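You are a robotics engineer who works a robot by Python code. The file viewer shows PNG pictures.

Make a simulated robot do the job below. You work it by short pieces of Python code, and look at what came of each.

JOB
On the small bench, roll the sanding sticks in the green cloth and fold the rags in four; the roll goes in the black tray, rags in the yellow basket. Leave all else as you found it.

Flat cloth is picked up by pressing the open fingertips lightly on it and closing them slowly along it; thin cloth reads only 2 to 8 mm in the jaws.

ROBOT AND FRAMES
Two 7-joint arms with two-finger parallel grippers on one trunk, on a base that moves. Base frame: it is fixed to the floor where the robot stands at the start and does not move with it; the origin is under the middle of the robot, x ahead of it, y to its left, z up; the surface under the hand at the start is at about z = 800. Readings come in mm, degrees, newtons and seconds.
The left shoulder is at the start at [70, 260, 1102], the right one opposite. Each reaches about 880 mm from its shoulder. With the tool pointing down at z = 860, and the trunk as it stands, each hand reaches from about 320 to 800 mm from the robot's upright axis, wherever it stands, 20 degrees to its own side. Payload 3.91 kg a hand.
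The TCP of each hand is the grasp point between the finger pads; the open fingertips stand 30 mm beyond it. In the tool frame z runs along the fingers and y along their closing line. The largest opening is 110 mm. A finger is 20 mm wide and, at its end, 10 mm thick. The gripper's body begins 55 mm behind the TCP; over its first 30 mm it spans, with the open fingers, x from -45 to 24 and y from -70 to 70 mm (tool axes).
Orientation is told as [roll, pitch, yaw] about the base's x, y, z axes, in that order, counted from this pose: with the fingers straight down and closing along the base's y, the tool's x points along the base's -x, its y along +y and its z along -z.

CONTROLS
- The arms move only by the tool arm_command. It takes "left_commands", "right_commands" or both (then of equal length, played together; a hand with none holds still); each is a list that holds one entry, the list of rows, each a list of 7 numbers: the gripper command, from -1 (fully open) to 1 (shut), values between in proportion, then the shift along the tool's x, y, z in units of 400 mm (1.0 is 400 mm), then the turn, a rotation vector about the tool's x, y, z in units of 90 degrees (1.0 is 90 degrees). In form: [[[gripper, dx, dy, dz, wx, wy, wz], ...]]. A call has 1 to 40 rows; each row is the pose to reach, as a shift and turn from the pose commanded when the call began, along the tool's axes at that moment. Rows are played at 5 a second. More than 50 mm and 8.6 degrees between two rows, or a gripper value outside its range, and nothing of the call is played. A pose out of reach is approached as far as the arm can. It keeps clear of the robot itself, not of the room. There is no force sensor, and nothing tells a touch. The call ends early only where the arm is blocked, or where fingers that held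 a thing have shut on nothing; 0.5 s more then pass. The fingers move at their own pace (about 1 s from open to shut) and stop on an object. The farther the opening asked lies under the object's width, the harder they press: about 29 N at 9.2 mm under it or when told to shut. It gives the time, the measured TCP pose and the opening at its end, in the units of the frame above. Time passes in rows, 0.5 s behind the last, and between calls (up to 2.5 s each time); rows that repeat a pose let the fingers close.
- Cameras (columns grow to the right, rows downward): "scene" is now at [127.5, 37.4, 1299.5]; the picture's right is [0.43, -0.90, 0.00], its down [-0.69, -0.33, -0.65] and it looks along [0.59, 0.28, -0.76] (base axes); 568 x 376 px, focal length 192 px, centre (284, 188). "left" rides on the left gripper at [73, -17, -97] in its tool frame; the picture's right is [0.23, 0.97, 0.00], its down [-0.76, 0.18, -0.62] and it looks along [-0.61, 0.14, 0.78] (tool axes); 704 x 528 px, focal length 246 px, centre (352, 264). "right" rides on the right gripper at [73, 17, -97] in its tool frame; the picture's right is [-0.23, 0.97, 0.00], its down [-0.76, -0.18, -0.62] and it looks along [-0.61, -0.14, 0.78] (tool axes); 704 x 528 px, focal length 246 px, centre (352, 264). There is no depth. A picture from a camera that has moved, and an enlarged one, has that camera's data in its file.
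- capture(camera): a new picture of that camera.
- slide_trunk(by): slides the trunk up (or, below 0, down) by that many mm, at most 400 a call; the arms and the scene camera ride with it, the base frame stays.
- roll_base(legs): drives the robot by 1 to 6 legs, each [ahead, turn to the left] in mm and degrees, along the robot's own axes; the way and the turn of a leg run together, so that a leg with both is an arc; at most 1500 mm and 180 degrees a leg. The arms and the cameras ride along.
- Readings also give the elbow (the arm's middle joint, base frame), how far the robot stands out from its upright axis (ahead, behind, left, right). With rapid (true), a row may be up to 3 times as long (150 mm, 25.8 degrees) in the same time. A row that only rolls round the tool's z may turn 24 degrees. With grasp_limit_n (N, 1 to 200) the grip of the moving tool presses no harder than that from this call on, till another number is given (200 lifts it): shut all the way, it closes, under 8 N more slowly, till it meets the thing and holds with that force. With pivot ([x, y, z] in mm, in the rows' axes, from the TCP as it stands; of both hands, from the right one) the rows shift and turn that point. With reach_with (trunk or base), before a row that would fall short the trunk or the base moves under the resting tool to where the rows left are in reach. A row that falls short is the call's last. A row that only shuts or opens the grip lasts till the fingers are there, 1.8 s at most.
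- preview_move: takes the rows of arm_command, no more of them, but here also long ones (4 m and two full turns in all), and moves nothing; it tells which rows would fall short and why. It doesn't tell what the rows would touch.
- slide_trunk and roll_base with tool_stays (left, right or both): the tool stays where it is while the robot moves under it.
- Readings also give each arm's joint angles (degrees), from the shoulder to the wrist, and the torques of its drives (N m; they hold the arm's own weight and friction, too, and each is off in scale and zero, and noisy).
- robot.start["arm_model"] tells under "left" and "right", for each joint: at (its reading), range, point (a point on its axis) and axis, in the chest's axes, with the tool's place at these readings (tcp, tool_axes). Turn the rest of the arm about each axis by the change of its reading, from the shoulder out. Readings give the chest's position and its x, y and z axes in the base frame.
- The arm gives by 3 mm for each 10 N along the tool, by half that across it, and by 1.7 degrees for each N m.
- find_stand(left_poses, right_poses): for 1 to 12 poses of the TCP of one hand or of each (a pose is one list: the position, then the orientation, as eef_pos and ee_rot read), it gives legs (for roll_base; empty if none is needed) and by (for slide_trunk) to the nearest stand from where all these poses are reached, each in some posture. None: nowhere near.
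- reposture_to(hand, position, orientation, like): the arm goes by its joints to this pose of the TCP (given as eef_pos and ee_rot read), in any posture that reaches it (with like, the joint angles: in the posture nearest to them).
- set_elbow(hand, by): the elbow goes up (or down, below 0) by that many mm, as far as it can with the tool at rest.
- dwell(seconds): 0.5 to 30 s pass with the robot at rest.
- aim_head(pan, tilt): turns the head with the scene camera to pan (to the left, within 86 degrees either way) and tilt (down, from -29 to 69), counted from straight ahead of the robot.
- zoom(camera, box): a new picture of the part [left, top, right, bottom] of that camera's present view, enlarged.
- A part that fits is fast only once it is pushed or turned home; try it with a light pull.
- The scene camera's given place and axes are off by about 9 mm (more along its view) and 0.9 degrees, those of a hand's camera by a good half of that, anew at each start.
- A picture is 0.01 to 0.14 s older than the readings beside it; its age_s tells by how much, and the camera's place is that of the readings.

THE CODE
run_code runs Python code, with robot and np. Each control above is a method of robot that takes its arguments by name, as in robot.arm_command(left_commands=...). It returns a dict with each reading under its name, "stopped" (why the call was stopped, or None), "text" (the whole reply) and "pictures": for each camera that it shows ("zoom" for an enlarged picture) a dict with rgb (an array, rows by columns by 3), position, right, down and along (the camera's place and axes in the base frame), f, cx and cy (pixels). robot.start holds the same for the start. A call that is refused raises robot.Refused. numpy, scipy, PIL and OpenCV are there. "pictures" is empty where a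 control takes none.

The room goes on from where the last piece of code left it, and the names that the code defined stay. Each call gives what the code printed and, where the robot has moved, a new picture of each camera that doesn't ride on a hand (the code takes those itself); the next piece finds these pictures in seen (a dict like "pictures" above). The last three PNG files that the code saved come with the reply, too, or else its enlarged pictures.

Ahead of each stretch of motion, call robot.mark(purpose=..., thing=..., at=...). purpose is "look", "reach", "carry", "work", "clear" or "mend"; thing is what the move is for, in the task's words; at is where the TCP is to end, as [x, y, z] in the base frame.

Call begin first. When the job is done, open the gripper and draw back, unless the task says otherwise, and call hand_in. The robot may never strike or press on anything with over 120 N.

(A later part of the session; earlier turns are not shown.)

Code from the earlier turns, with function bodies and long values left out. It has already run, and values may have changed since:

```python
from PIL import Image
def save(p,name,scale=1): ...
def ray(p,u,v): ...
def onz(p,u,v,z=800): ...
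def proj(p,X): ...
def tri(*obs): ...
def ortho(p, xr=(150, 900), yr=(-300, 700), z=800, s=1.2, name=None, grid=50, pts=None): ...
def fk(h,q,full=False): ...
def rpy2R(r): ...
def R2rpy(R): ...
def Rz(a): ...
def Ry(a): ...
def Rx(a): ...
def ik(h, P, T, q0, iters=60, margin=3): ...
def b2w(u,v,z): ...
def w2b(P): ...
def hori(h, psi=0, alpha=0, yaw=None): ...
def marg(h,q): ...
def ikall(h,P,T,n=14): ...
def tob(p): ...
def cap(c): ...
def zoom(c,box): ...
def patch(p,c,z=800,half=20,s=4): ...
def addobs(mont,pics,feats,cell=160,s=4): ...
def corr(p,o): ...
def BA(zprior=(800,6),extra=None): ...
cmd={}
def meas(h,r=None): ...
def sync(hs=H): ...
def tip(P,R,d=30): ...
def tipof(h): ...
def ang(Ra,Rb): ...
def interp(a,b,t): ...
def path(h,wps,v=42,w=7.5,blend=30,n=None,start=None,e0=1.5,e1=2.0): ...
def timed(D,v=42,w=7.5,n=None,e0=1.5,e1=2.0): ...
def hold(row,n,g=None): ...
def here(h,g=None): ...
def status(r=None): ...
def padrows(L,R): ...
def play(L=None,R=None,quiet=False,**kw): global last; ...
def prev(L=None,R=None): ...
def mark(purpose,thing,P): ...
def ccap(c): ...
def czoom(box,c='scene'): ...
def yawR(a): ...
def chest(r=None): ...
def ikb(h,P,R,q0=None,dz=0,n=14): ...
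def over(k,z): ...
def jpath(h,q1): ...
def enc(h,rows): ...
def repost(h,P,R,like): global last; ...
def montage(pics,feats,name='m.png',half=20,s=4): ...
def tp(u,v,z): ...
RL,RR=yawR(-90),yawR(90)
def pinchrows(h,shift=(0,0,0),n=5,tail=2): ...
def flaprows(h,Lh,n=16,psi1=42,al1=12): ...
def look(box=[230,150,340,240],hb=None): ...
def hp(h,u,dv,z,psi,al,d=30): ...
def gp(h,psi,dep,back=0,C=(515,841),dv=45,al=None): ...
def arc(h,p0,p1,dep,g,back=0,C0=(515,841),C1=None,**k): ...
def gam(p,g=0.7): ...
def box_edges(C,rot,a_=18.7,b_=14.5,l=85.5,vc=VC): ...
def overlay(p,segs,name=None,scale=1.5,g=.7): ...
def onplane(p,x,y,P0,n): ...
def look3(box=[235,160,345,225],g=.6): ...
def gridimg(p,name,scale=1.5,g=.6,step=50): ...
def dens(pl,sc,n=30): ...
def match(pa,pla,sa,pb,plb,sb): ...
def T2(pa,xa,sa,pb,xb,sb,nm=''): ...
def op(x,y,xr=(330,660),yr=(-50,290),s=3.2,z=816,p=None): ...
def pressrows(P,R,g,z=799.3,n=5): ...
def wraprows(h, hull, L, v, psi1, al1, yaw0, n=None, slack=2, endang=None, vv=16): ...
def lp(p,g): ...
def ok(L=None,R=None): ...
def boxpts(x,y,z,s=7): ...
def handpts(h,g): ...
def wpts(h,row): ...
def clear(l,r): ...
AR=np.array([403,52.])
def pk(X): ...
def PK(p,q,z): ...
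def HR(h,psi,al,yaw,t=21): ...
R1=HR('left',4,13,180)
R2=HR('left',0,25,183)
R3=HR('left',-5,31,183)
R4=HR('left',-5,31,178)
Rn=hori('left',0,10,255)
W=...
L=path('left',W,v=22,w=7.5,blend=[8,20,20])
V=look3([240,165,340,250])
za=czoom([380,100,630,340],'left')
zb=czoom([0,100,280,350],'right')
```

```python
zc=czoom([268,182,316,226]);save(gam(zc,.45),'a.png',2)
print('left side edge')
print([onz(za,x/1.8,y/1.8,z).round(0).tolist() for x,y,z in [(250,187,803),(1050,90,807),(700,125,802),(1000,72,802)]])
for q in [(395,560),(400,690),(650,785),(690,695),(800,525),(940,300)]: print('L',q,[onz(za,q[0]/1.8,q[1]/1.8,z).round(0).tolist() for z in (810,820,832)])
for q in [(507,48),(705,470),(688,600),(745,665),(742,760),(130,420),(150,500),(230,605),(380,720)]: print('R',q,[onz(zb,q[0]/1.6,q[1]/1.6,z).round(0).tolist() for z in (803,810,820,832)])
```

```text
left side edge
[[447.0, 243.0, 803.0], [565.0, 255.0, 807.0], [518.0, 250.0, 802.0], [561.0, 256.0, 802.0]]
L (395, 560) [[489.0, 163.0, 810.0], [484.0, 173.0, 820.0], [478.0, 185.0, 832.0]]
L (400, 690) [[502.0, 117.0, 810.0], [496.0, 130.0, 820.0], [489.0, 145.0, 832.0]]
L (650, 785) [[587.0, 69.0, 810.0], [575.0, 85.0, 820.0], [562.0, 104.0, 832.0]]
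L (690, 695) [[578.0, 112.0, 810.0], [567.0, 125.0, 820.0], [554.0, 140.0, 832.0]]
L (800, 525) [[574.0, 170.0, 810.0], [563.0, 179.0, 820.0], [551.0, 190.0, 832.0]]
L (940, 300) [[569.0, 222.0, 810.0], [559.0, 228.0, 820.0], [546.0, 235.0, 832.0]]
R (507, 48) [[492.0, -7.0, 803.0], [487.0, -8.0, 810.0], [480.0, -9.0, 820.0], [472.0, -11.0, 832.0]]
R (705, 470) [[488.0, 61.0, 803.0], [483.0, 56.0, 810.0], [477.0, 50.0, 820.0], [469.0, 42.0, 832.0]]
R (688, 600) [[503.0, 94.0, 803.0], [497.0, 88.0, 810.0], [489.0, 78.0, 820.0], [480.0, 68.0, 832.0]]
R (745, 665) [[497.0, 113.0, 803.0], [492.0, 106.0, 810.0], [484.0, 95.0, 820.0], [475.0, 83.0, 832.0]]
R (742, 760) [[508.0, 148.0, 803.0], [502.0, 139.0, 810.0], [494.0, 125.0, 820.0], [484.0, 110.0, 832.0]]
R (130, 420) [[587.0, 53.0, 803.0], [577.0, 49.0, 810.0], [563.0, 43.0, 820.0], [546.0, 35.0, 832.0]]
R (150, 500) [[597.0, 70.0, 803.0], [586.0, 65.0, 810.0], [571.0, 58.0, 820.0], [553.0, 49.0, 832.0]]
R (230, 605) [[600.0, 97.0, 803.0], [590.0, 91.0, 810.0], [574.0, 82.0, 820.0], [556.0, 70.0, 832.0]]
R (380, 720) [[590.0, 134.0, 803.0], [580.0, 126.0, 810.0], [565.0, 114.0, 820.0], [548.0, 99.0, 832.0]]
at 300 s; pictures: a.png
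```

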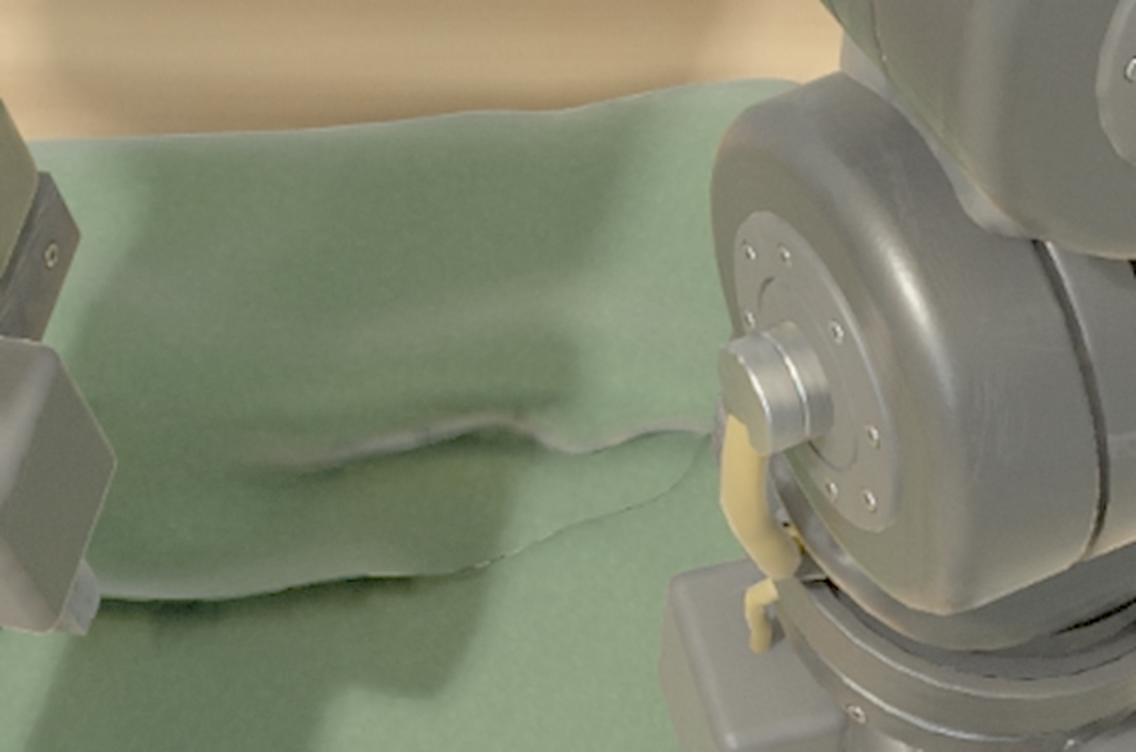

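```python
za2=czoom([440,265,560,325],'left');p_=gam(za2,.7);im=p_['rgb'].astype(float);im=np.clip((im-im.mean())*2.2+128,0,255).astype(np.uint8);Image.fromarray(im).resize((1056,792)).save('b.png')
im=gam(zc,.7)['rgb'].astype(float);im=np.clip((im-80)*2.5+128,0,255).astype(np.uint8);Image.fromarray(im).resize((1136,752)).save('a.png')
```

```text
at 300 s; pictures: b.png, a.png
```

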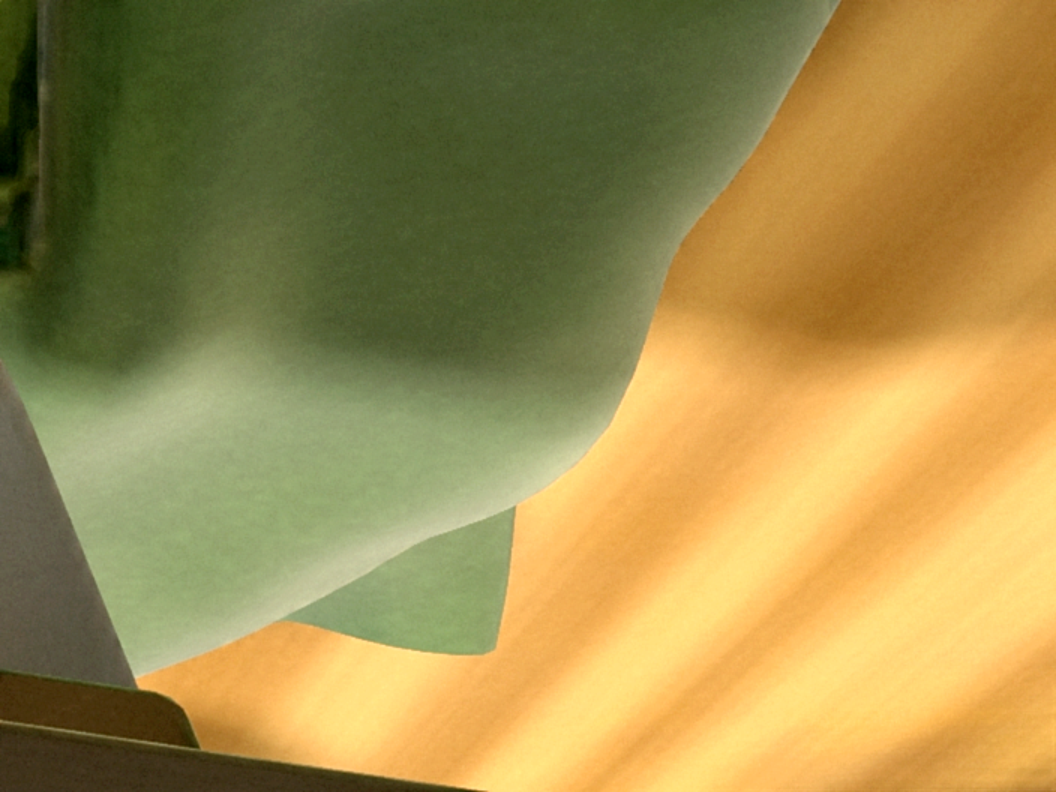

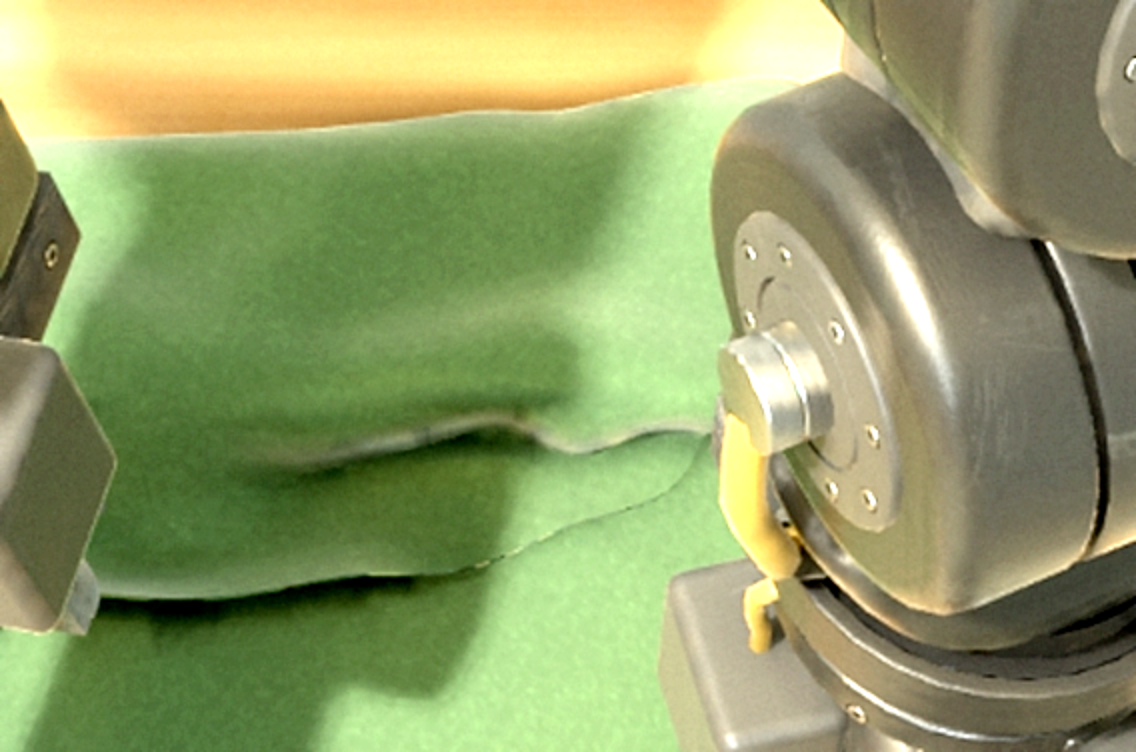

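```python
X=match(za2,[(20,365),(90,392),(160,370),(220,330),(280,340),(360,362),(450,375),(540,378),(610,360)],1.5,zc,[(555,425),(578,395),(580,350),(560,315),(580,275),(605,220),(625,160),(650,105)],2)
X=match(zb,[(690,415),(600,398),(530,360),(480,290),(440,200),(380,120)],1.6,zc,[(555,425),(578,395),(580,350),(560,315),(580,275),(605,220),(625,160),(650,105)],2) if False else None
X=match(zb,[(310,660),(400,682),(500,705),(570,730),(620,770)],1.6,zc,[(555,425),(578,395),(580,350),(560,315),(580,275),(605,220),(625,160),(650,105)],2)
```

```text
(np.float64(20.0), np.float64(365.0)) [496.1 109.9 825.7] 0.1 (578, 394)
(np.float64(90.0), np.float64(392.0)) [503.1 109.5 829.4] 0.1 (580, 353)
(np.float64(160.0), np.float64(370.0)) [510.2 112.4 828.6] 0.0 (565, 324)
(np.float64(220.0), np.float64(330.0)) [518.7 111.9 823.2] 0.1 (567, 302)
(np.float64(280.0), np.float64(340.0)) [526.8 108.6 822.5] 0.1 (582, 270)
(np.float64(360.0), np.float64(362.0)) [537.2 104.4 823. ] 0.1 (602, 226)
(np.float64(450.0), np.float64(375.0)) [548.8 101.  822.7] 0.1 (618, 180)
(np.float64(540.0), np.float64(378.0)) [562.   96.7 820.7] 0.1 (638, 132)
(np.float64(610.0), np.float64(360.0)) [572.8  93.8 816.2] 1.0 (650, 105)
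(np.float64(310.0), np.float64(660.0)) [567.   94.7 821.1] 0.1 (647, 112)
(np.float64(400.0), np.float64(682.0)) [552.5 100.1 821.6] 0.1 (622, 168)
(np.float64(500.0), np.float64(705.0)) [535.2 105.4 822.6] 0.2 (598, 235)
(np.float64(570.0), np.float64(730.0)) [522.  110.2 824.7] 0.1 (575, 284)
(np.float64(620.0), np.float64(770.0)) [509.1 113.  832.2] 0.1 (563, 320)
at 300 s; pictures: none, as the robot has not moved
```

```python
th=np.radians(12);f=np.array([np.cos(th),np.sin(th),0]);a_=np.array([-np.sin(th),np.cos(th),0])
N0=np.array([502.5,136,0.])
Rp=hori('left',0,0,192)
C=PK(47,12,0);print(C)
L=path('left',[(tip((480,195,880),hori('left',0,4,222)),hori('left',0,4,222),84),(tp(*C[:2],858),Rp,84),(tp(*C[:2],822),Rp,84)],v=28,w=8,blend=25,e1=1.5)+[(tp(*C[:2],z),Rp,84) for z in (818,816.0)]
print([round(clear(l,here('right'))) for l in L])
ok(L,None)
mark('reach','green cloth',L[-1][0])
play(L,None)
V=look3([240,165,340,250])
```

```text
[545.97799694 157.50962068   0.        ]
[75, 71, 67, 64, 61, 56, 50, 48, 51, 52, 52, 52, 52]
13 rows: every row is in reach
NOTE ["left joints allow a turn about the tool's z of: [190.0, -170.0]"]
left tip [546.  156.7 821.6] dev [-0.1 -0.9  5.6] 0.3 gap 83.8 q [100, -4, -127, 90, -53, 10, 15] elb [ 489.  344. 1251.]
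right tip [402.7  52.2 801.6] dev [-0.3  0.1  1.8] 0.4 gap 39.8 q [91, 6, -117, 123, -67, -14, 100] elb [ 503. -138. 1192.]
t 302.9 stopped None chest z 1201.9
at 303 s; pictures: scene, a.png, b.png, c.png
```

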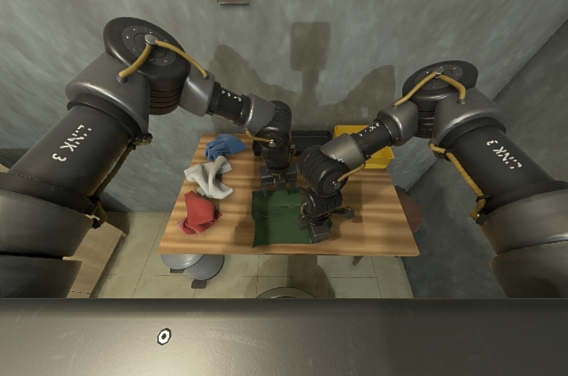

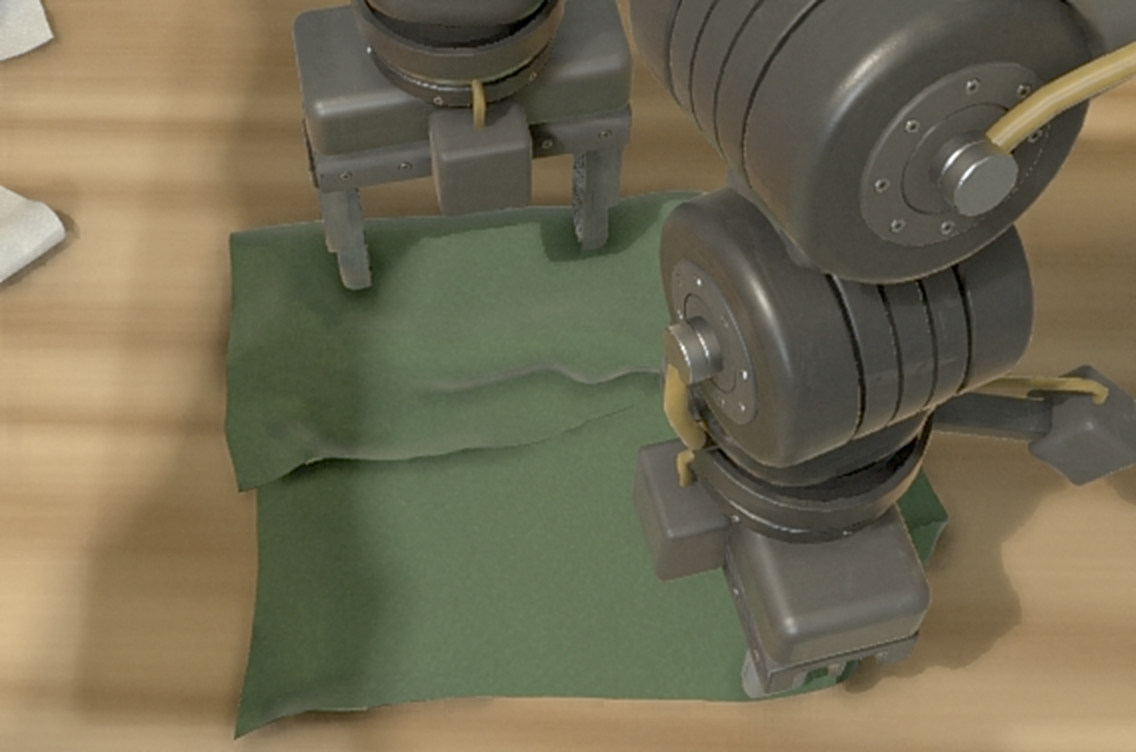

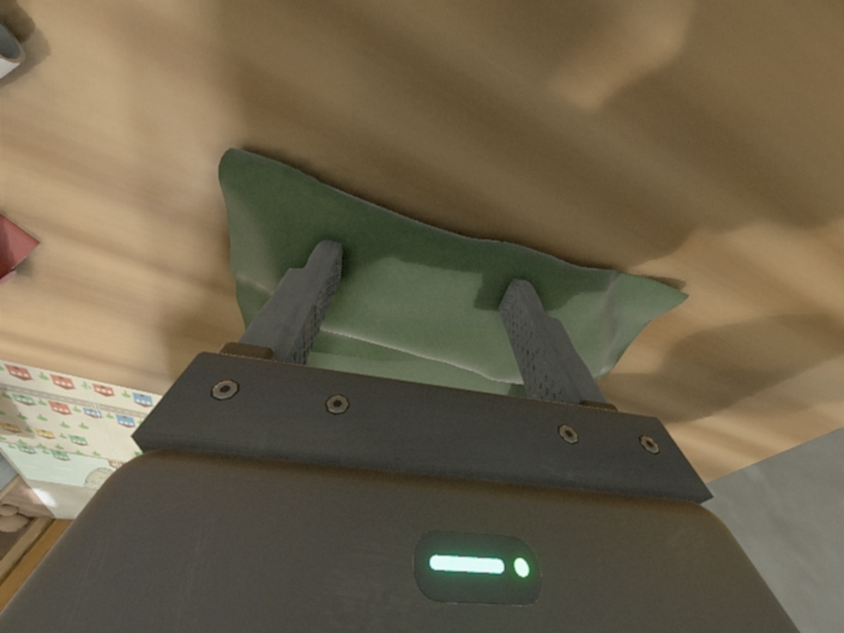

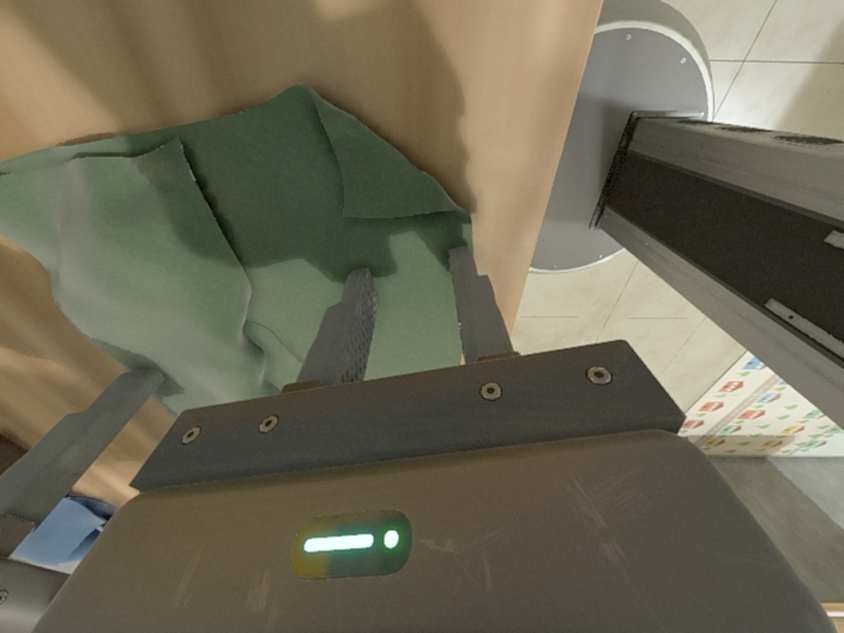

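```python
f2=np.array([np.cos(np.radians(8)),np.sin(np.radians(8)),0])
L=[(tp(*C[:2],820.3),Rp,84)]*1+[(tp(*(C+d*f2)[:2],820.3),Rp,84) for d in (2,7,13,19,23,25)]
L+=path('left',[(tp(*(C+25*f2)[:2],858),Rp,84)],v=18,start=L[-1])
ok(L,None)
mark('work','green cloth',L[-1][0])
play(L,None)
V=look3([240,165,340,250])
```

```text
11 rows: every row is in reach
NOTE ["left joints allow a turn about the tool's z of: [190.0, -170.0]"]
left tip [569.5 160.2 858.7] dev [-1.3 -0.8  0.7] 0.1 gap 83.7 q [104, -3, -126, 88, -54, 15, 13] elb [ 485.  348. 1278.]
right tip [402.9  52.3 801.6] dev [-0.1  0.2  1.8] 0.4 gap 40.0 q [90, 6, -117, 123, -67, -14, 100] elb [ 503. -138. 1192.]
t 305.5 stopped None chest z 1202.7
at 305 s; pictures: scene, a.png, b.png, c.png
```

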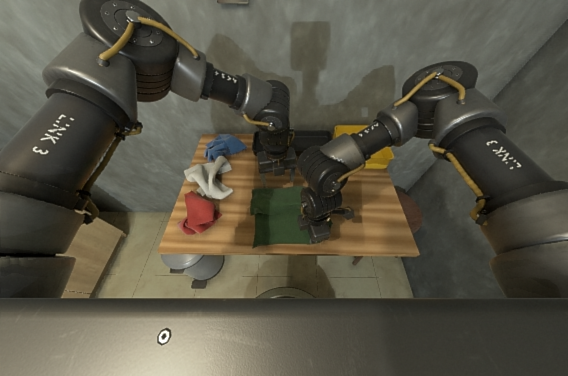

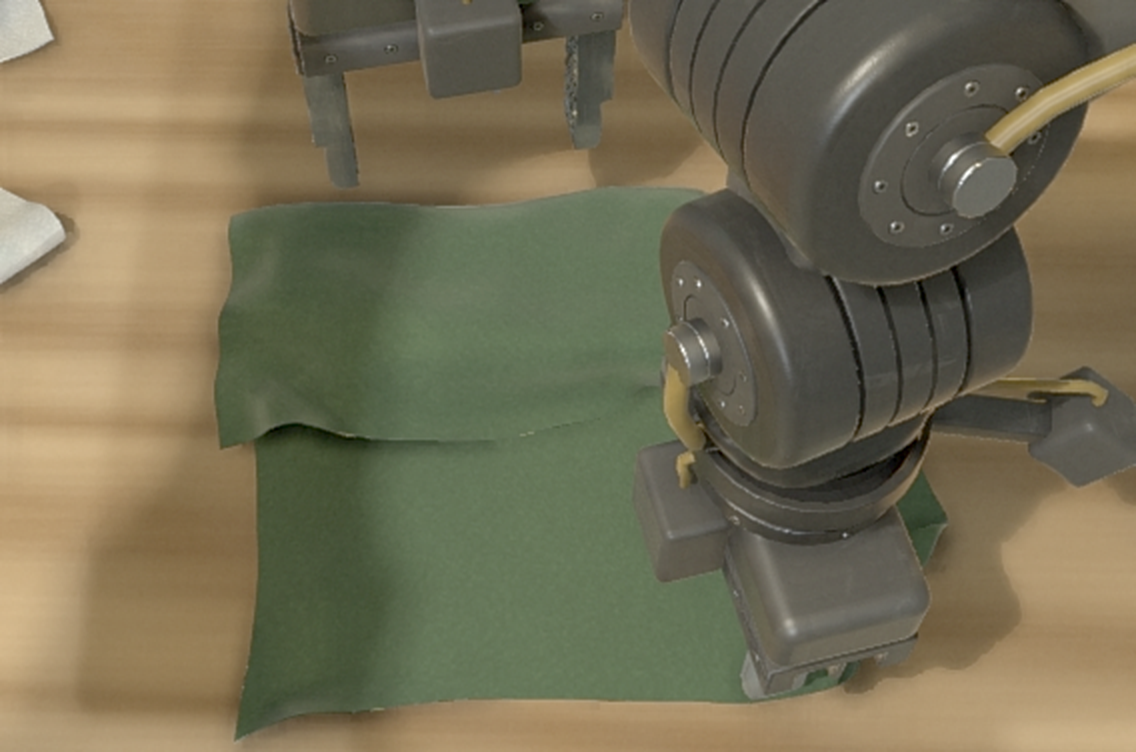

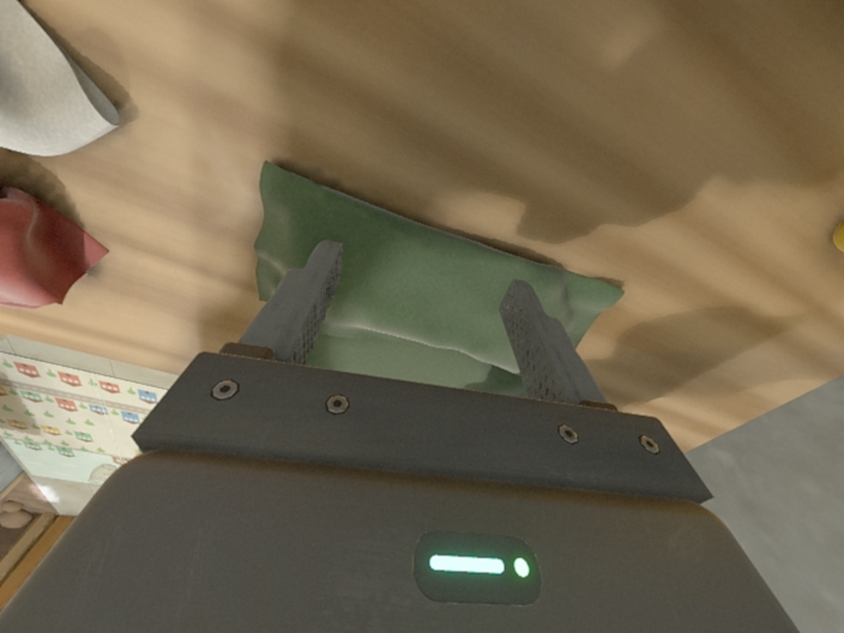

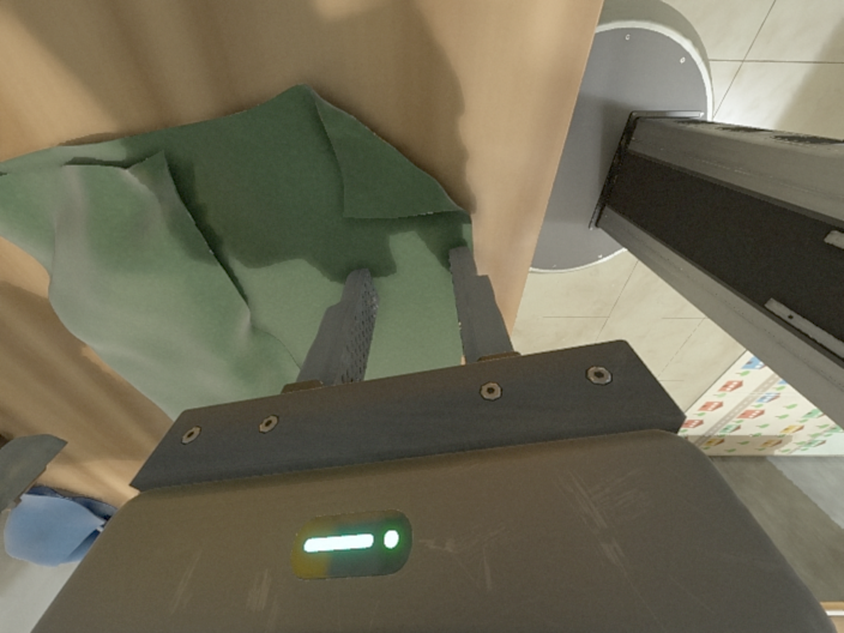

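```python
ortho(gam(V[0],.55),xr=(330,630),yr=(-70,290),z=802,s=3,name='a.png',grid=20)
za=czoom([190,120,540,335],'left');p_=gam(za,.7);im=p_['rgb'].astype(float);im=np.clip((im-85)*2+128,0,255).astype(np.uint8);Image.fromarray(im).resize((1408,1056)).save('b.png')
zb=czoom([0,100,280,350],'right');save(gam(zb,.5),'c.png',1.6)
```

```text
at 305 s; pictures: a.png, b.png, c.png
```

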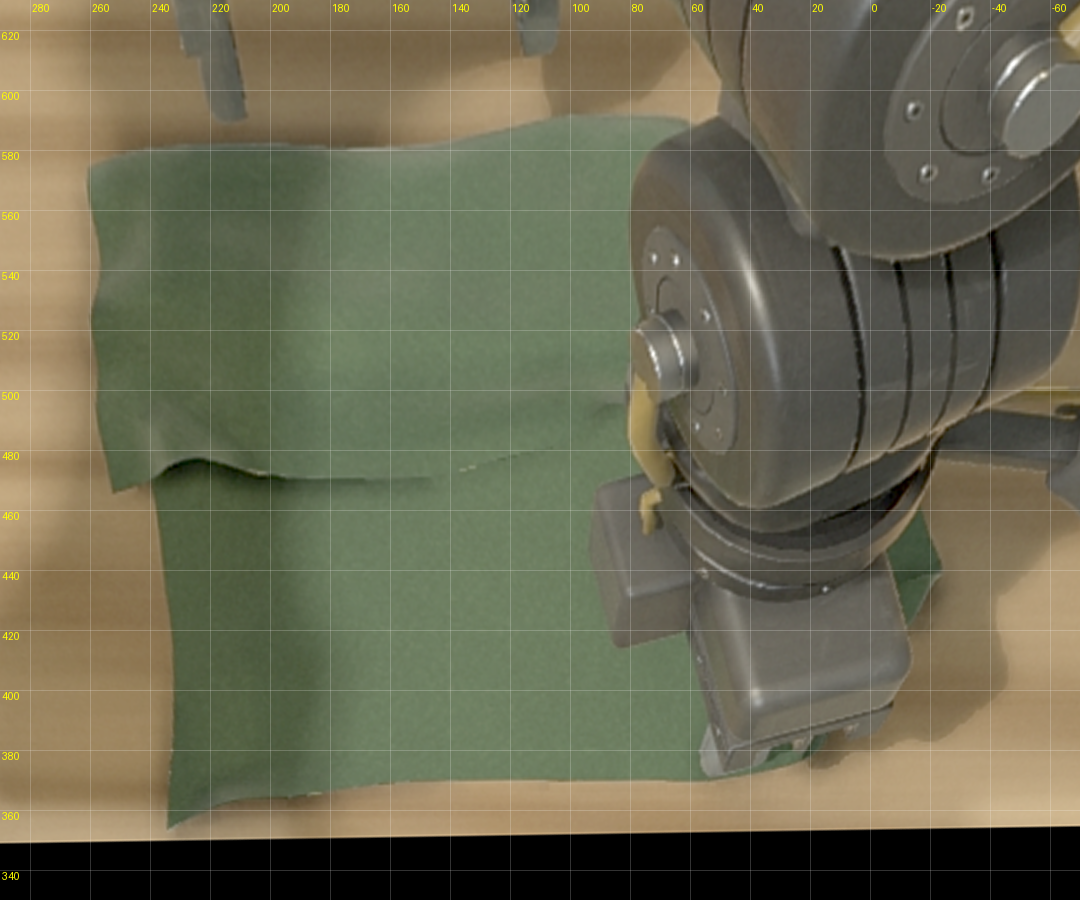

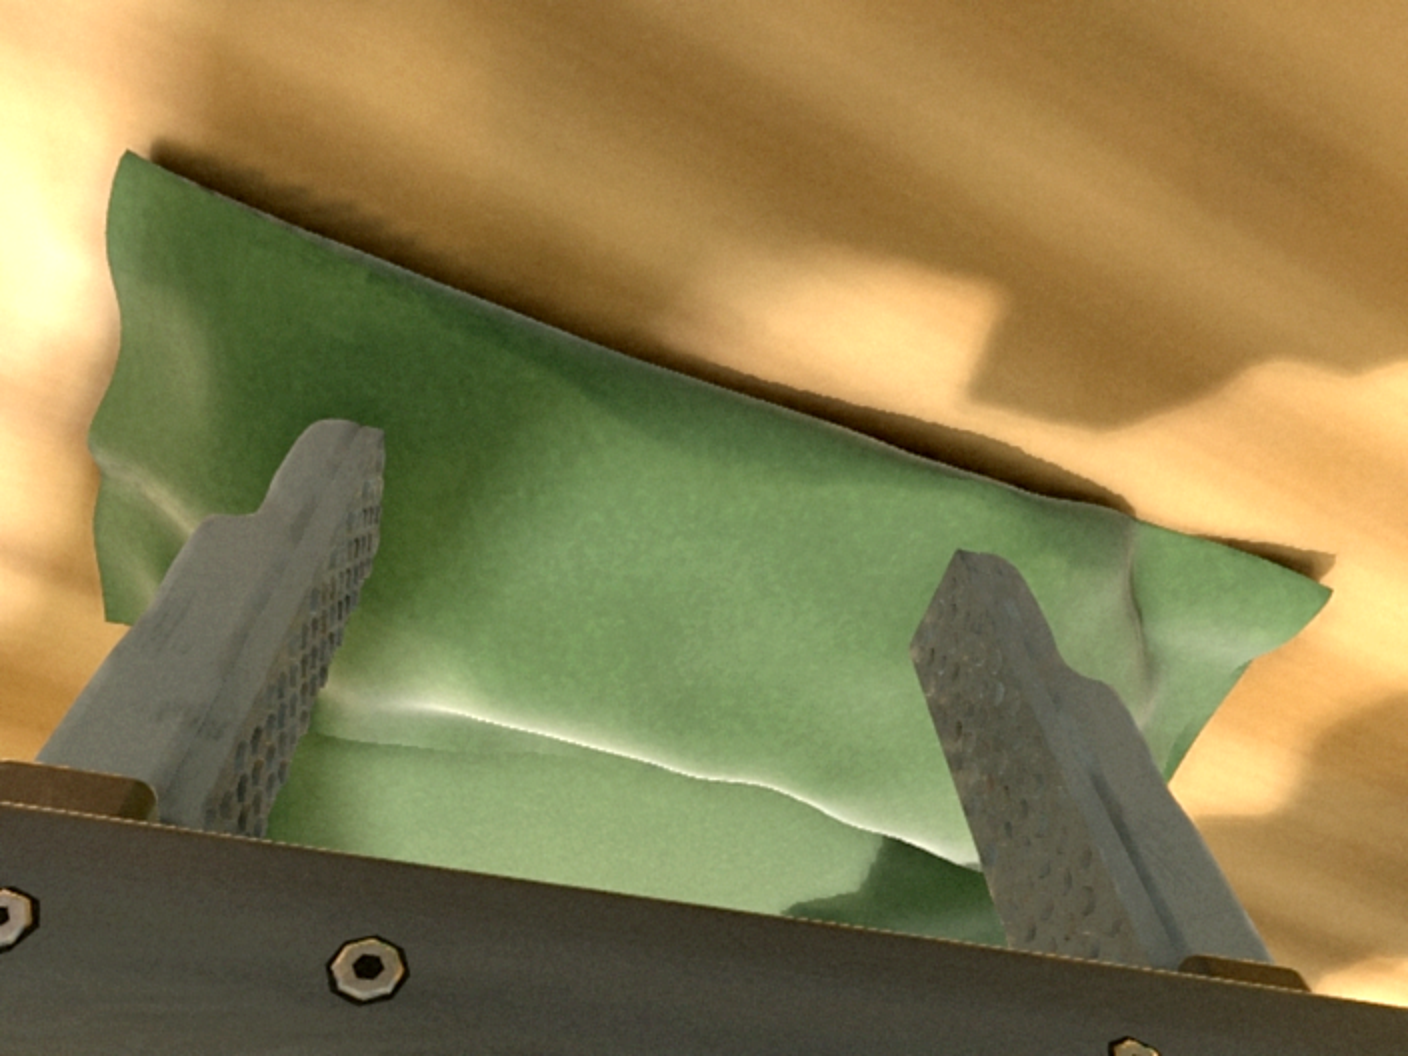

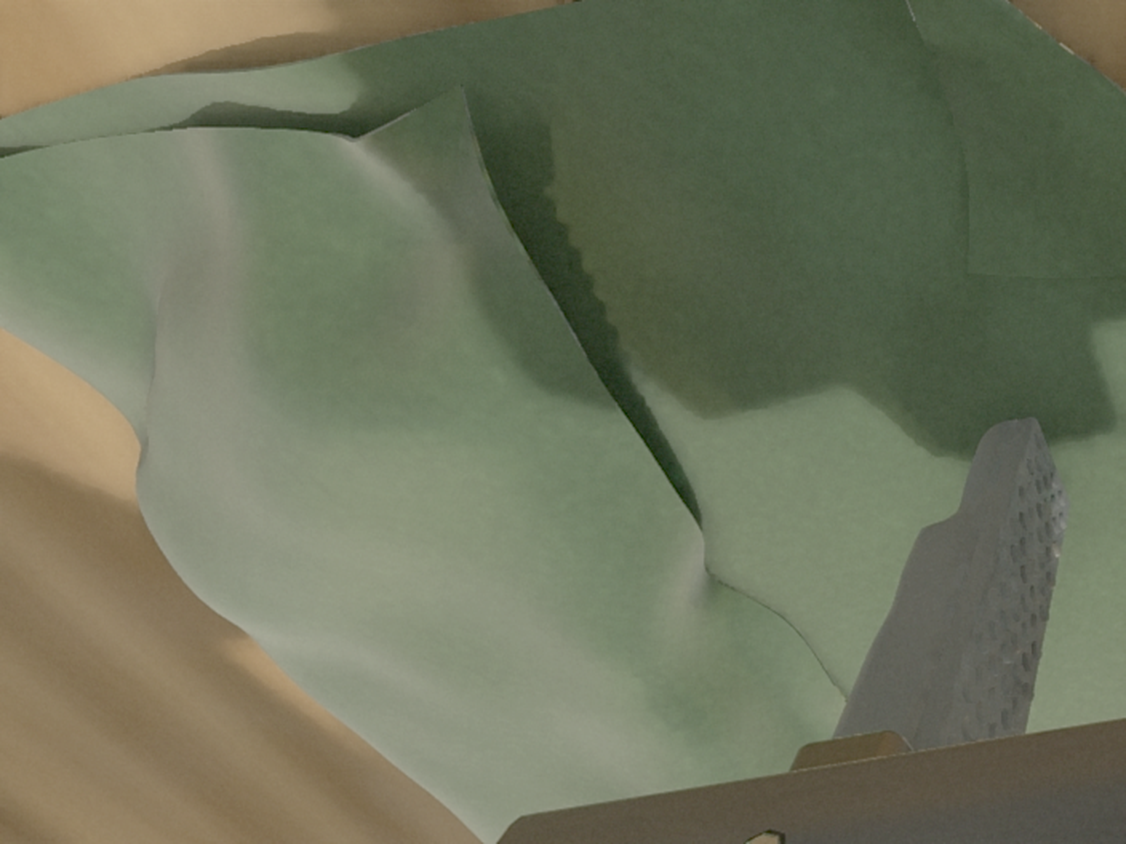

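```python
Rb=hori('left',-5.5,18,272)
def spread(g,c=(429,172,798.7),R=Rb):
    return (np.array(c,float)-R@np.array([10,-g/2-7,30.]),R,g)
s0=spread(34)
up=lambda r,dz:(r[0]+np.array([0,0,dz]),r[1],r[2])
L=path('left',[(tip((505,185,875),hori('left',-2,12,235)),hori('left',-2,12,235),34),up(s0,40),up(s0,6)],v=26,w=8,blend=22,e1=1.5)+[up(s0,2),s0]
print([round(clear(l,here('right'))) for l in L])
for g in (34,82):
    r=spread(g);print((r[0]+Rb@np.array([10,g/2+10,30.])).round(1),(r[0]+Rb@np.array([0,g/2+10,25.])).round(1))
ok(L,None)
mark('reach','green cloth',L[-1][0])
play(L,None)
V=look3([240,165,340,250])
```

```text
[73, 69, 66, 64, 64, 65, 63, 60, 55, 52, 47, 44, 44, 44, 44]
[479.8 173.7 803. ] [479.4 165.7 810.9]
[527.6 175.3 807.1] [527.2 167.3 815. ]
15 rows: every row is in reach
NOTE ["left joints allow a turn about the tool's z of: [270.0, -80.0]"]
left tip [452.  162.2 806.1] dev [-1.  -1.   2.3] 0.2 gap 34.4 q [89, 14, -116, 119, -50, -22, 97] elb [ 488.  462. 1180.]
right tip [402.8  52.2 801.6] dev [-0.2  0.1  1.8] 0.4 gap 40.0 q [91, 6, -117, 123, -67, -14, 100] elb [ 503. -138. 1192.]
t 308.6 stopped None chest z 1201.3
at 309 s; pictures: scene, a.png, b.png, c.png
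```

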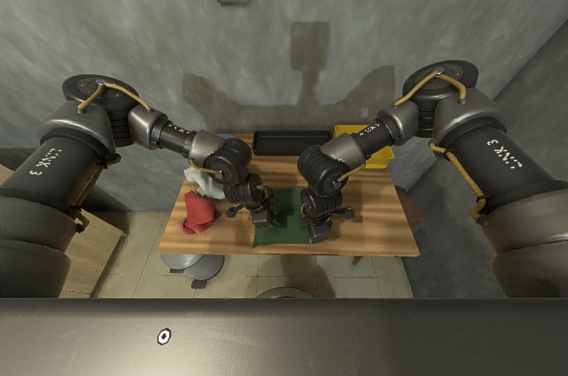

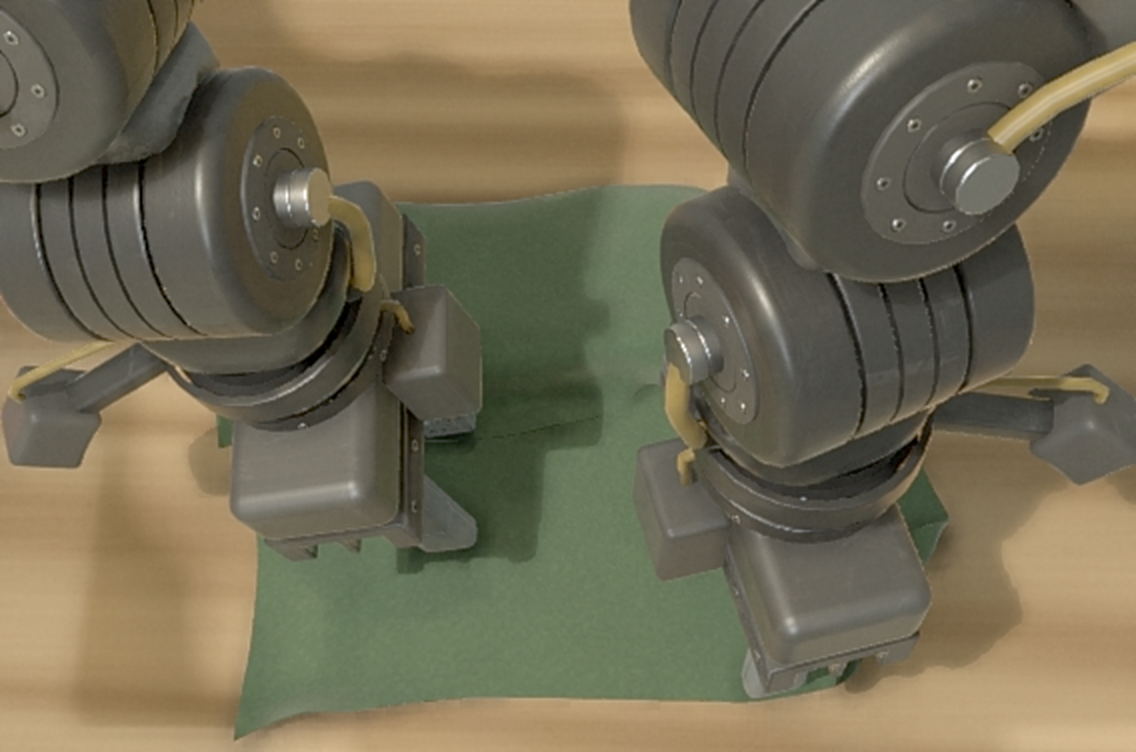

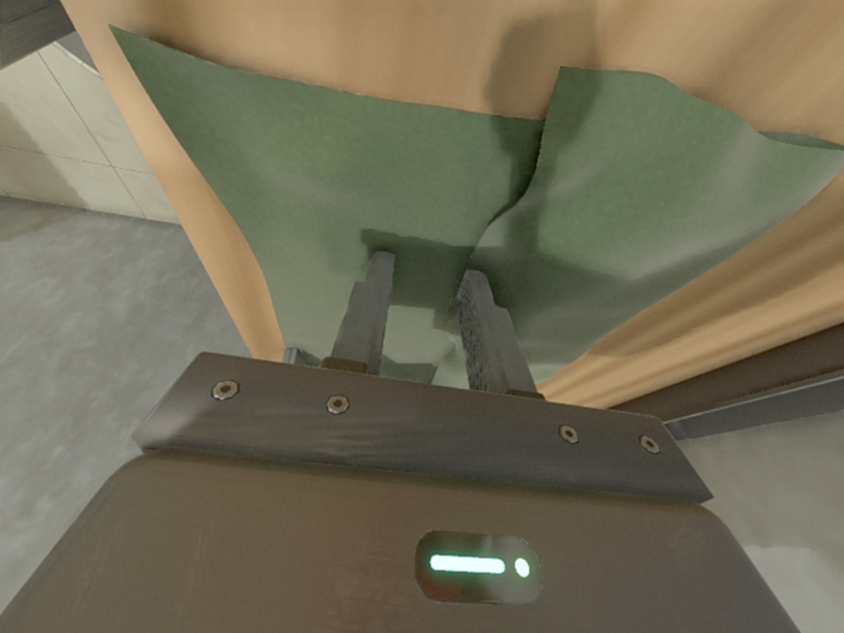

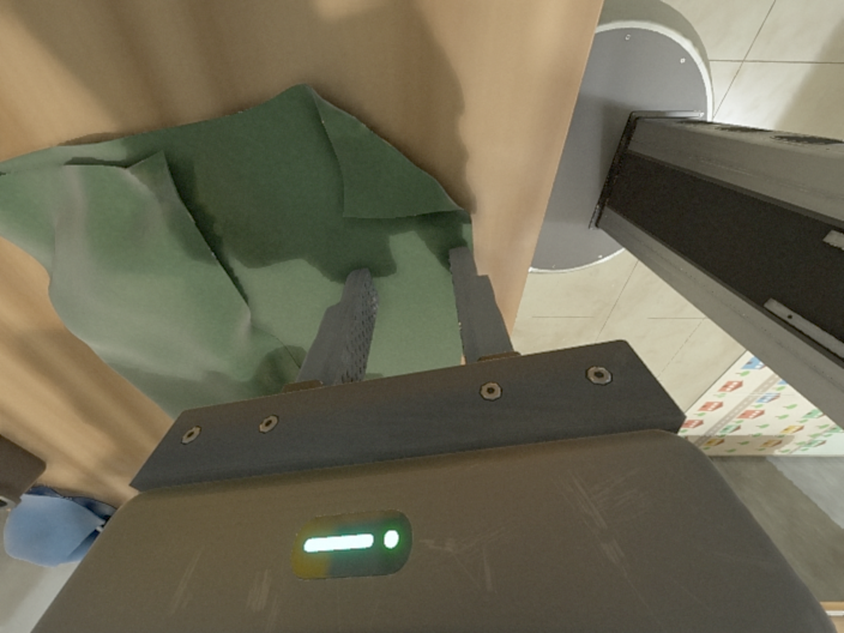

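```python
L=[spread(g) for g in (40,47,54,61,68,74)]
mark('work','sanding sticks',L[-1][0])
play(L,None)
V=look3([240,165,340,250])
ortho(gam(V[0],.55),xr=(330,630),yr=(-70,290),z=802,s=3,name='a.png',grid=20)
```

```text
NOTE ["left joints allow a turn about the tool's z of: [270.0, -80.0]"]
left tip [470.7 162.7 807.6] dev [-2.1 -1.1  2. ] 0.3 gap 73.8 q [89, 15, -115, 116, -49, -18, 94] elb [ 486.  468. 1182.]
right tip [402.8  52.2 801.6] dev [-0.2  0.1  1.8] 0.4 gap 40.0 q [91, 6, -117, 123, -67, -14, 100] elb [ 503. -138. 1192.]
t 310.2 stopped None chest z 1201.2
at 310 s; pictures: scene, b.png, c.png, a.png
```

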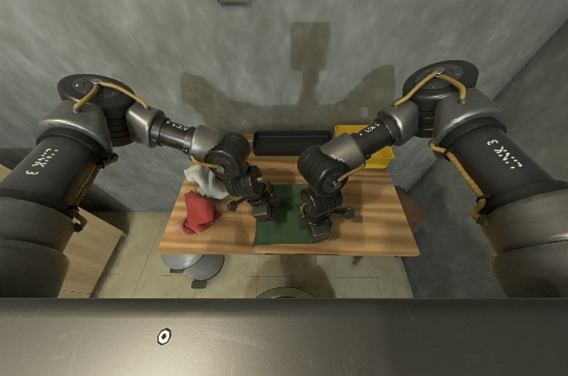

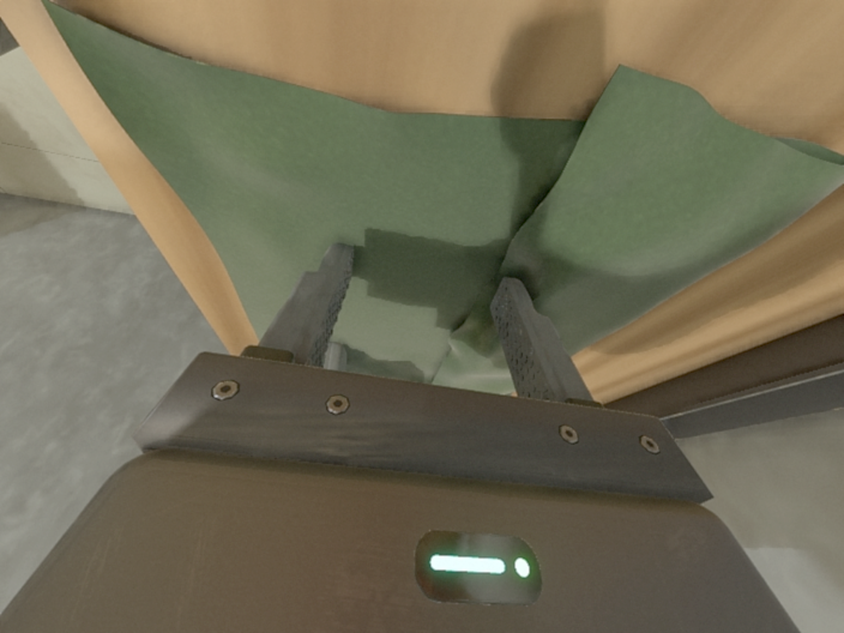

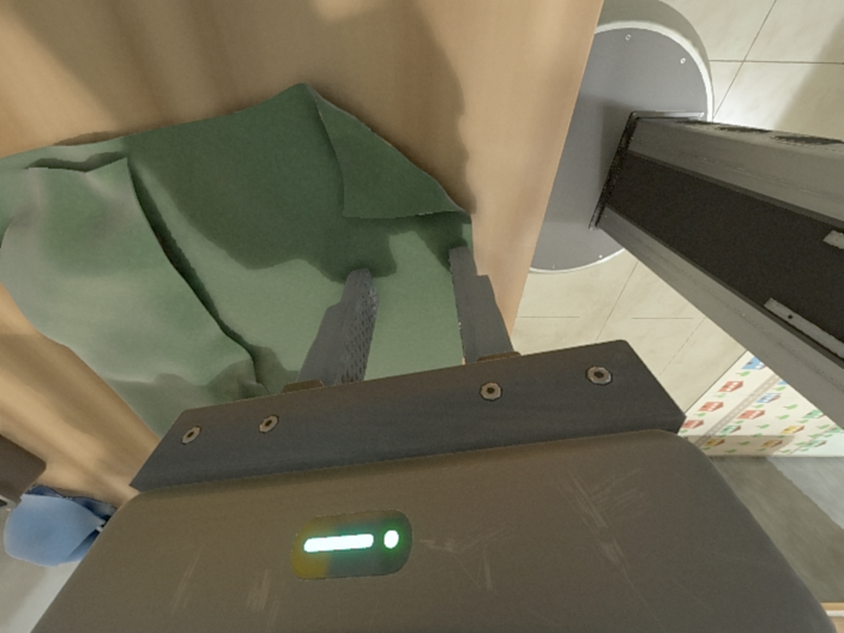

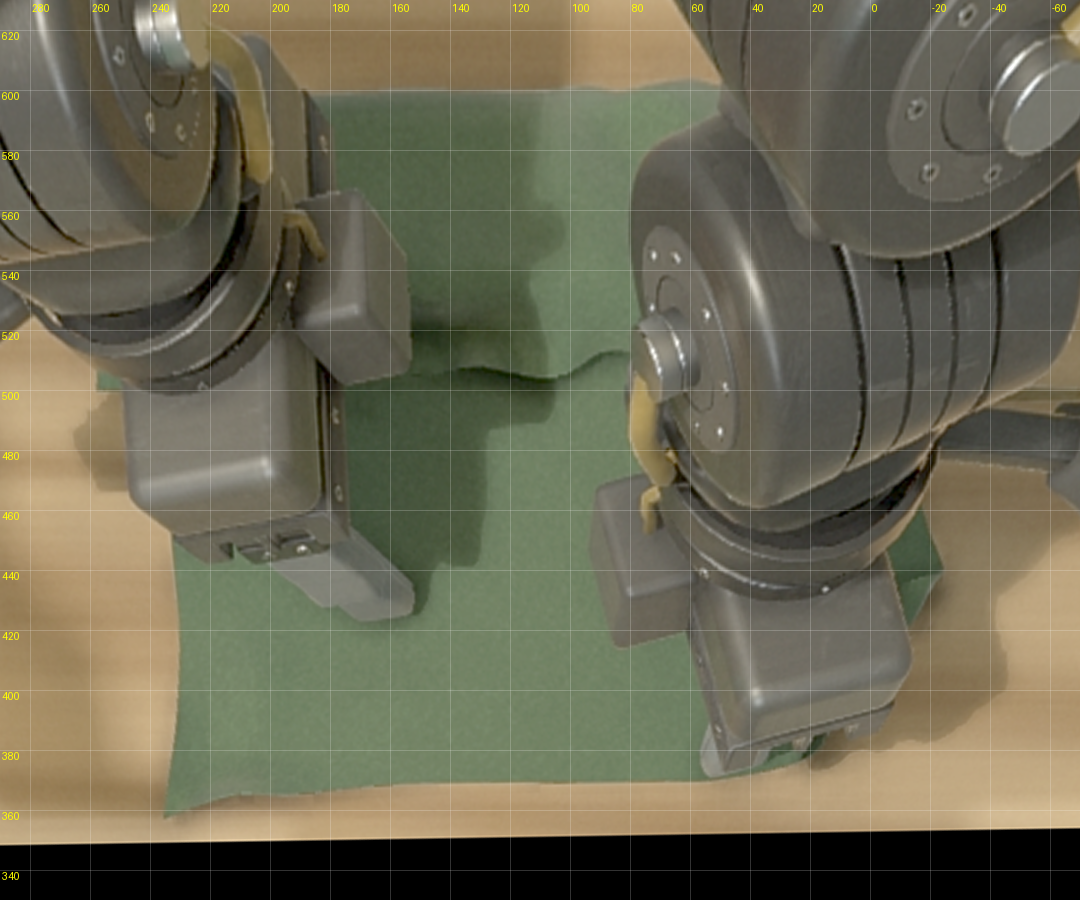

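```python
L=[spread(80),spread(80)]
sl=L[-1]
back=(sl[0]+np.array([-7,0,6]),sl[1],74)
L+=[back]
PLn=(396,206)
L+=path('left',[(tip((430,186,826),hori('left',-2,9,271)),hori('left',-2,9,271),40),(tp(*PLn,812),RL,40)],v=20,w=6,blend=15,start=back,e0=.5,e1=1)
pr=pressrows(PLn,RL,40)
n0=len(L)+4
L+=pr
Ra=cmd['right'][1]
R=[(tp(*AR,799.5),Ra,40)]*n0+[(tp(*AR,799.5),Ra,r[2]) for r in pr[4:]]
print([round(clear(l,r)) for l,r in zip(L,R)])
ok(L,R)
mark('reach','green cloth',L[-1][0])
play(L,R)
V=look3([240,165,340,250])
ortho(gam(V[0],.55),xr=(330,630),yr=(-70,290),z=802,s=3,name='a.png',grid=20)
```

```text
[50, 50, 51, 49, 48, 52, 51, 50, 50, 50, 50, 50, 50, 50, 50, 50, 50, 50]
18 rows: every row is in reach
NOTE ["left joints allow a turn about the tool's z of: [290.0, -50.0]", "right joints allow a turn about the tool's z of: [70.0, -270.0]"]
left tip [394.9 205.4 801.5] dev [-1.1 -0.7  2.2] 0.5 gap 2.1 q [93, 3, -120, 123, -64, -13, 115] elb [ 495.  387. 1205.]
right tip [401.8  52.1 801.6] dev [-1.2  0.   2.1] 0.1 gap 2.1 q [91, 6, -117, 123, -67, -14, 100] elb [ 503. -137. 1192.]
t 315.0 stopped None chest z 1201.6
at 315 s; pictures: scene, b.png, c.png, a.png
```

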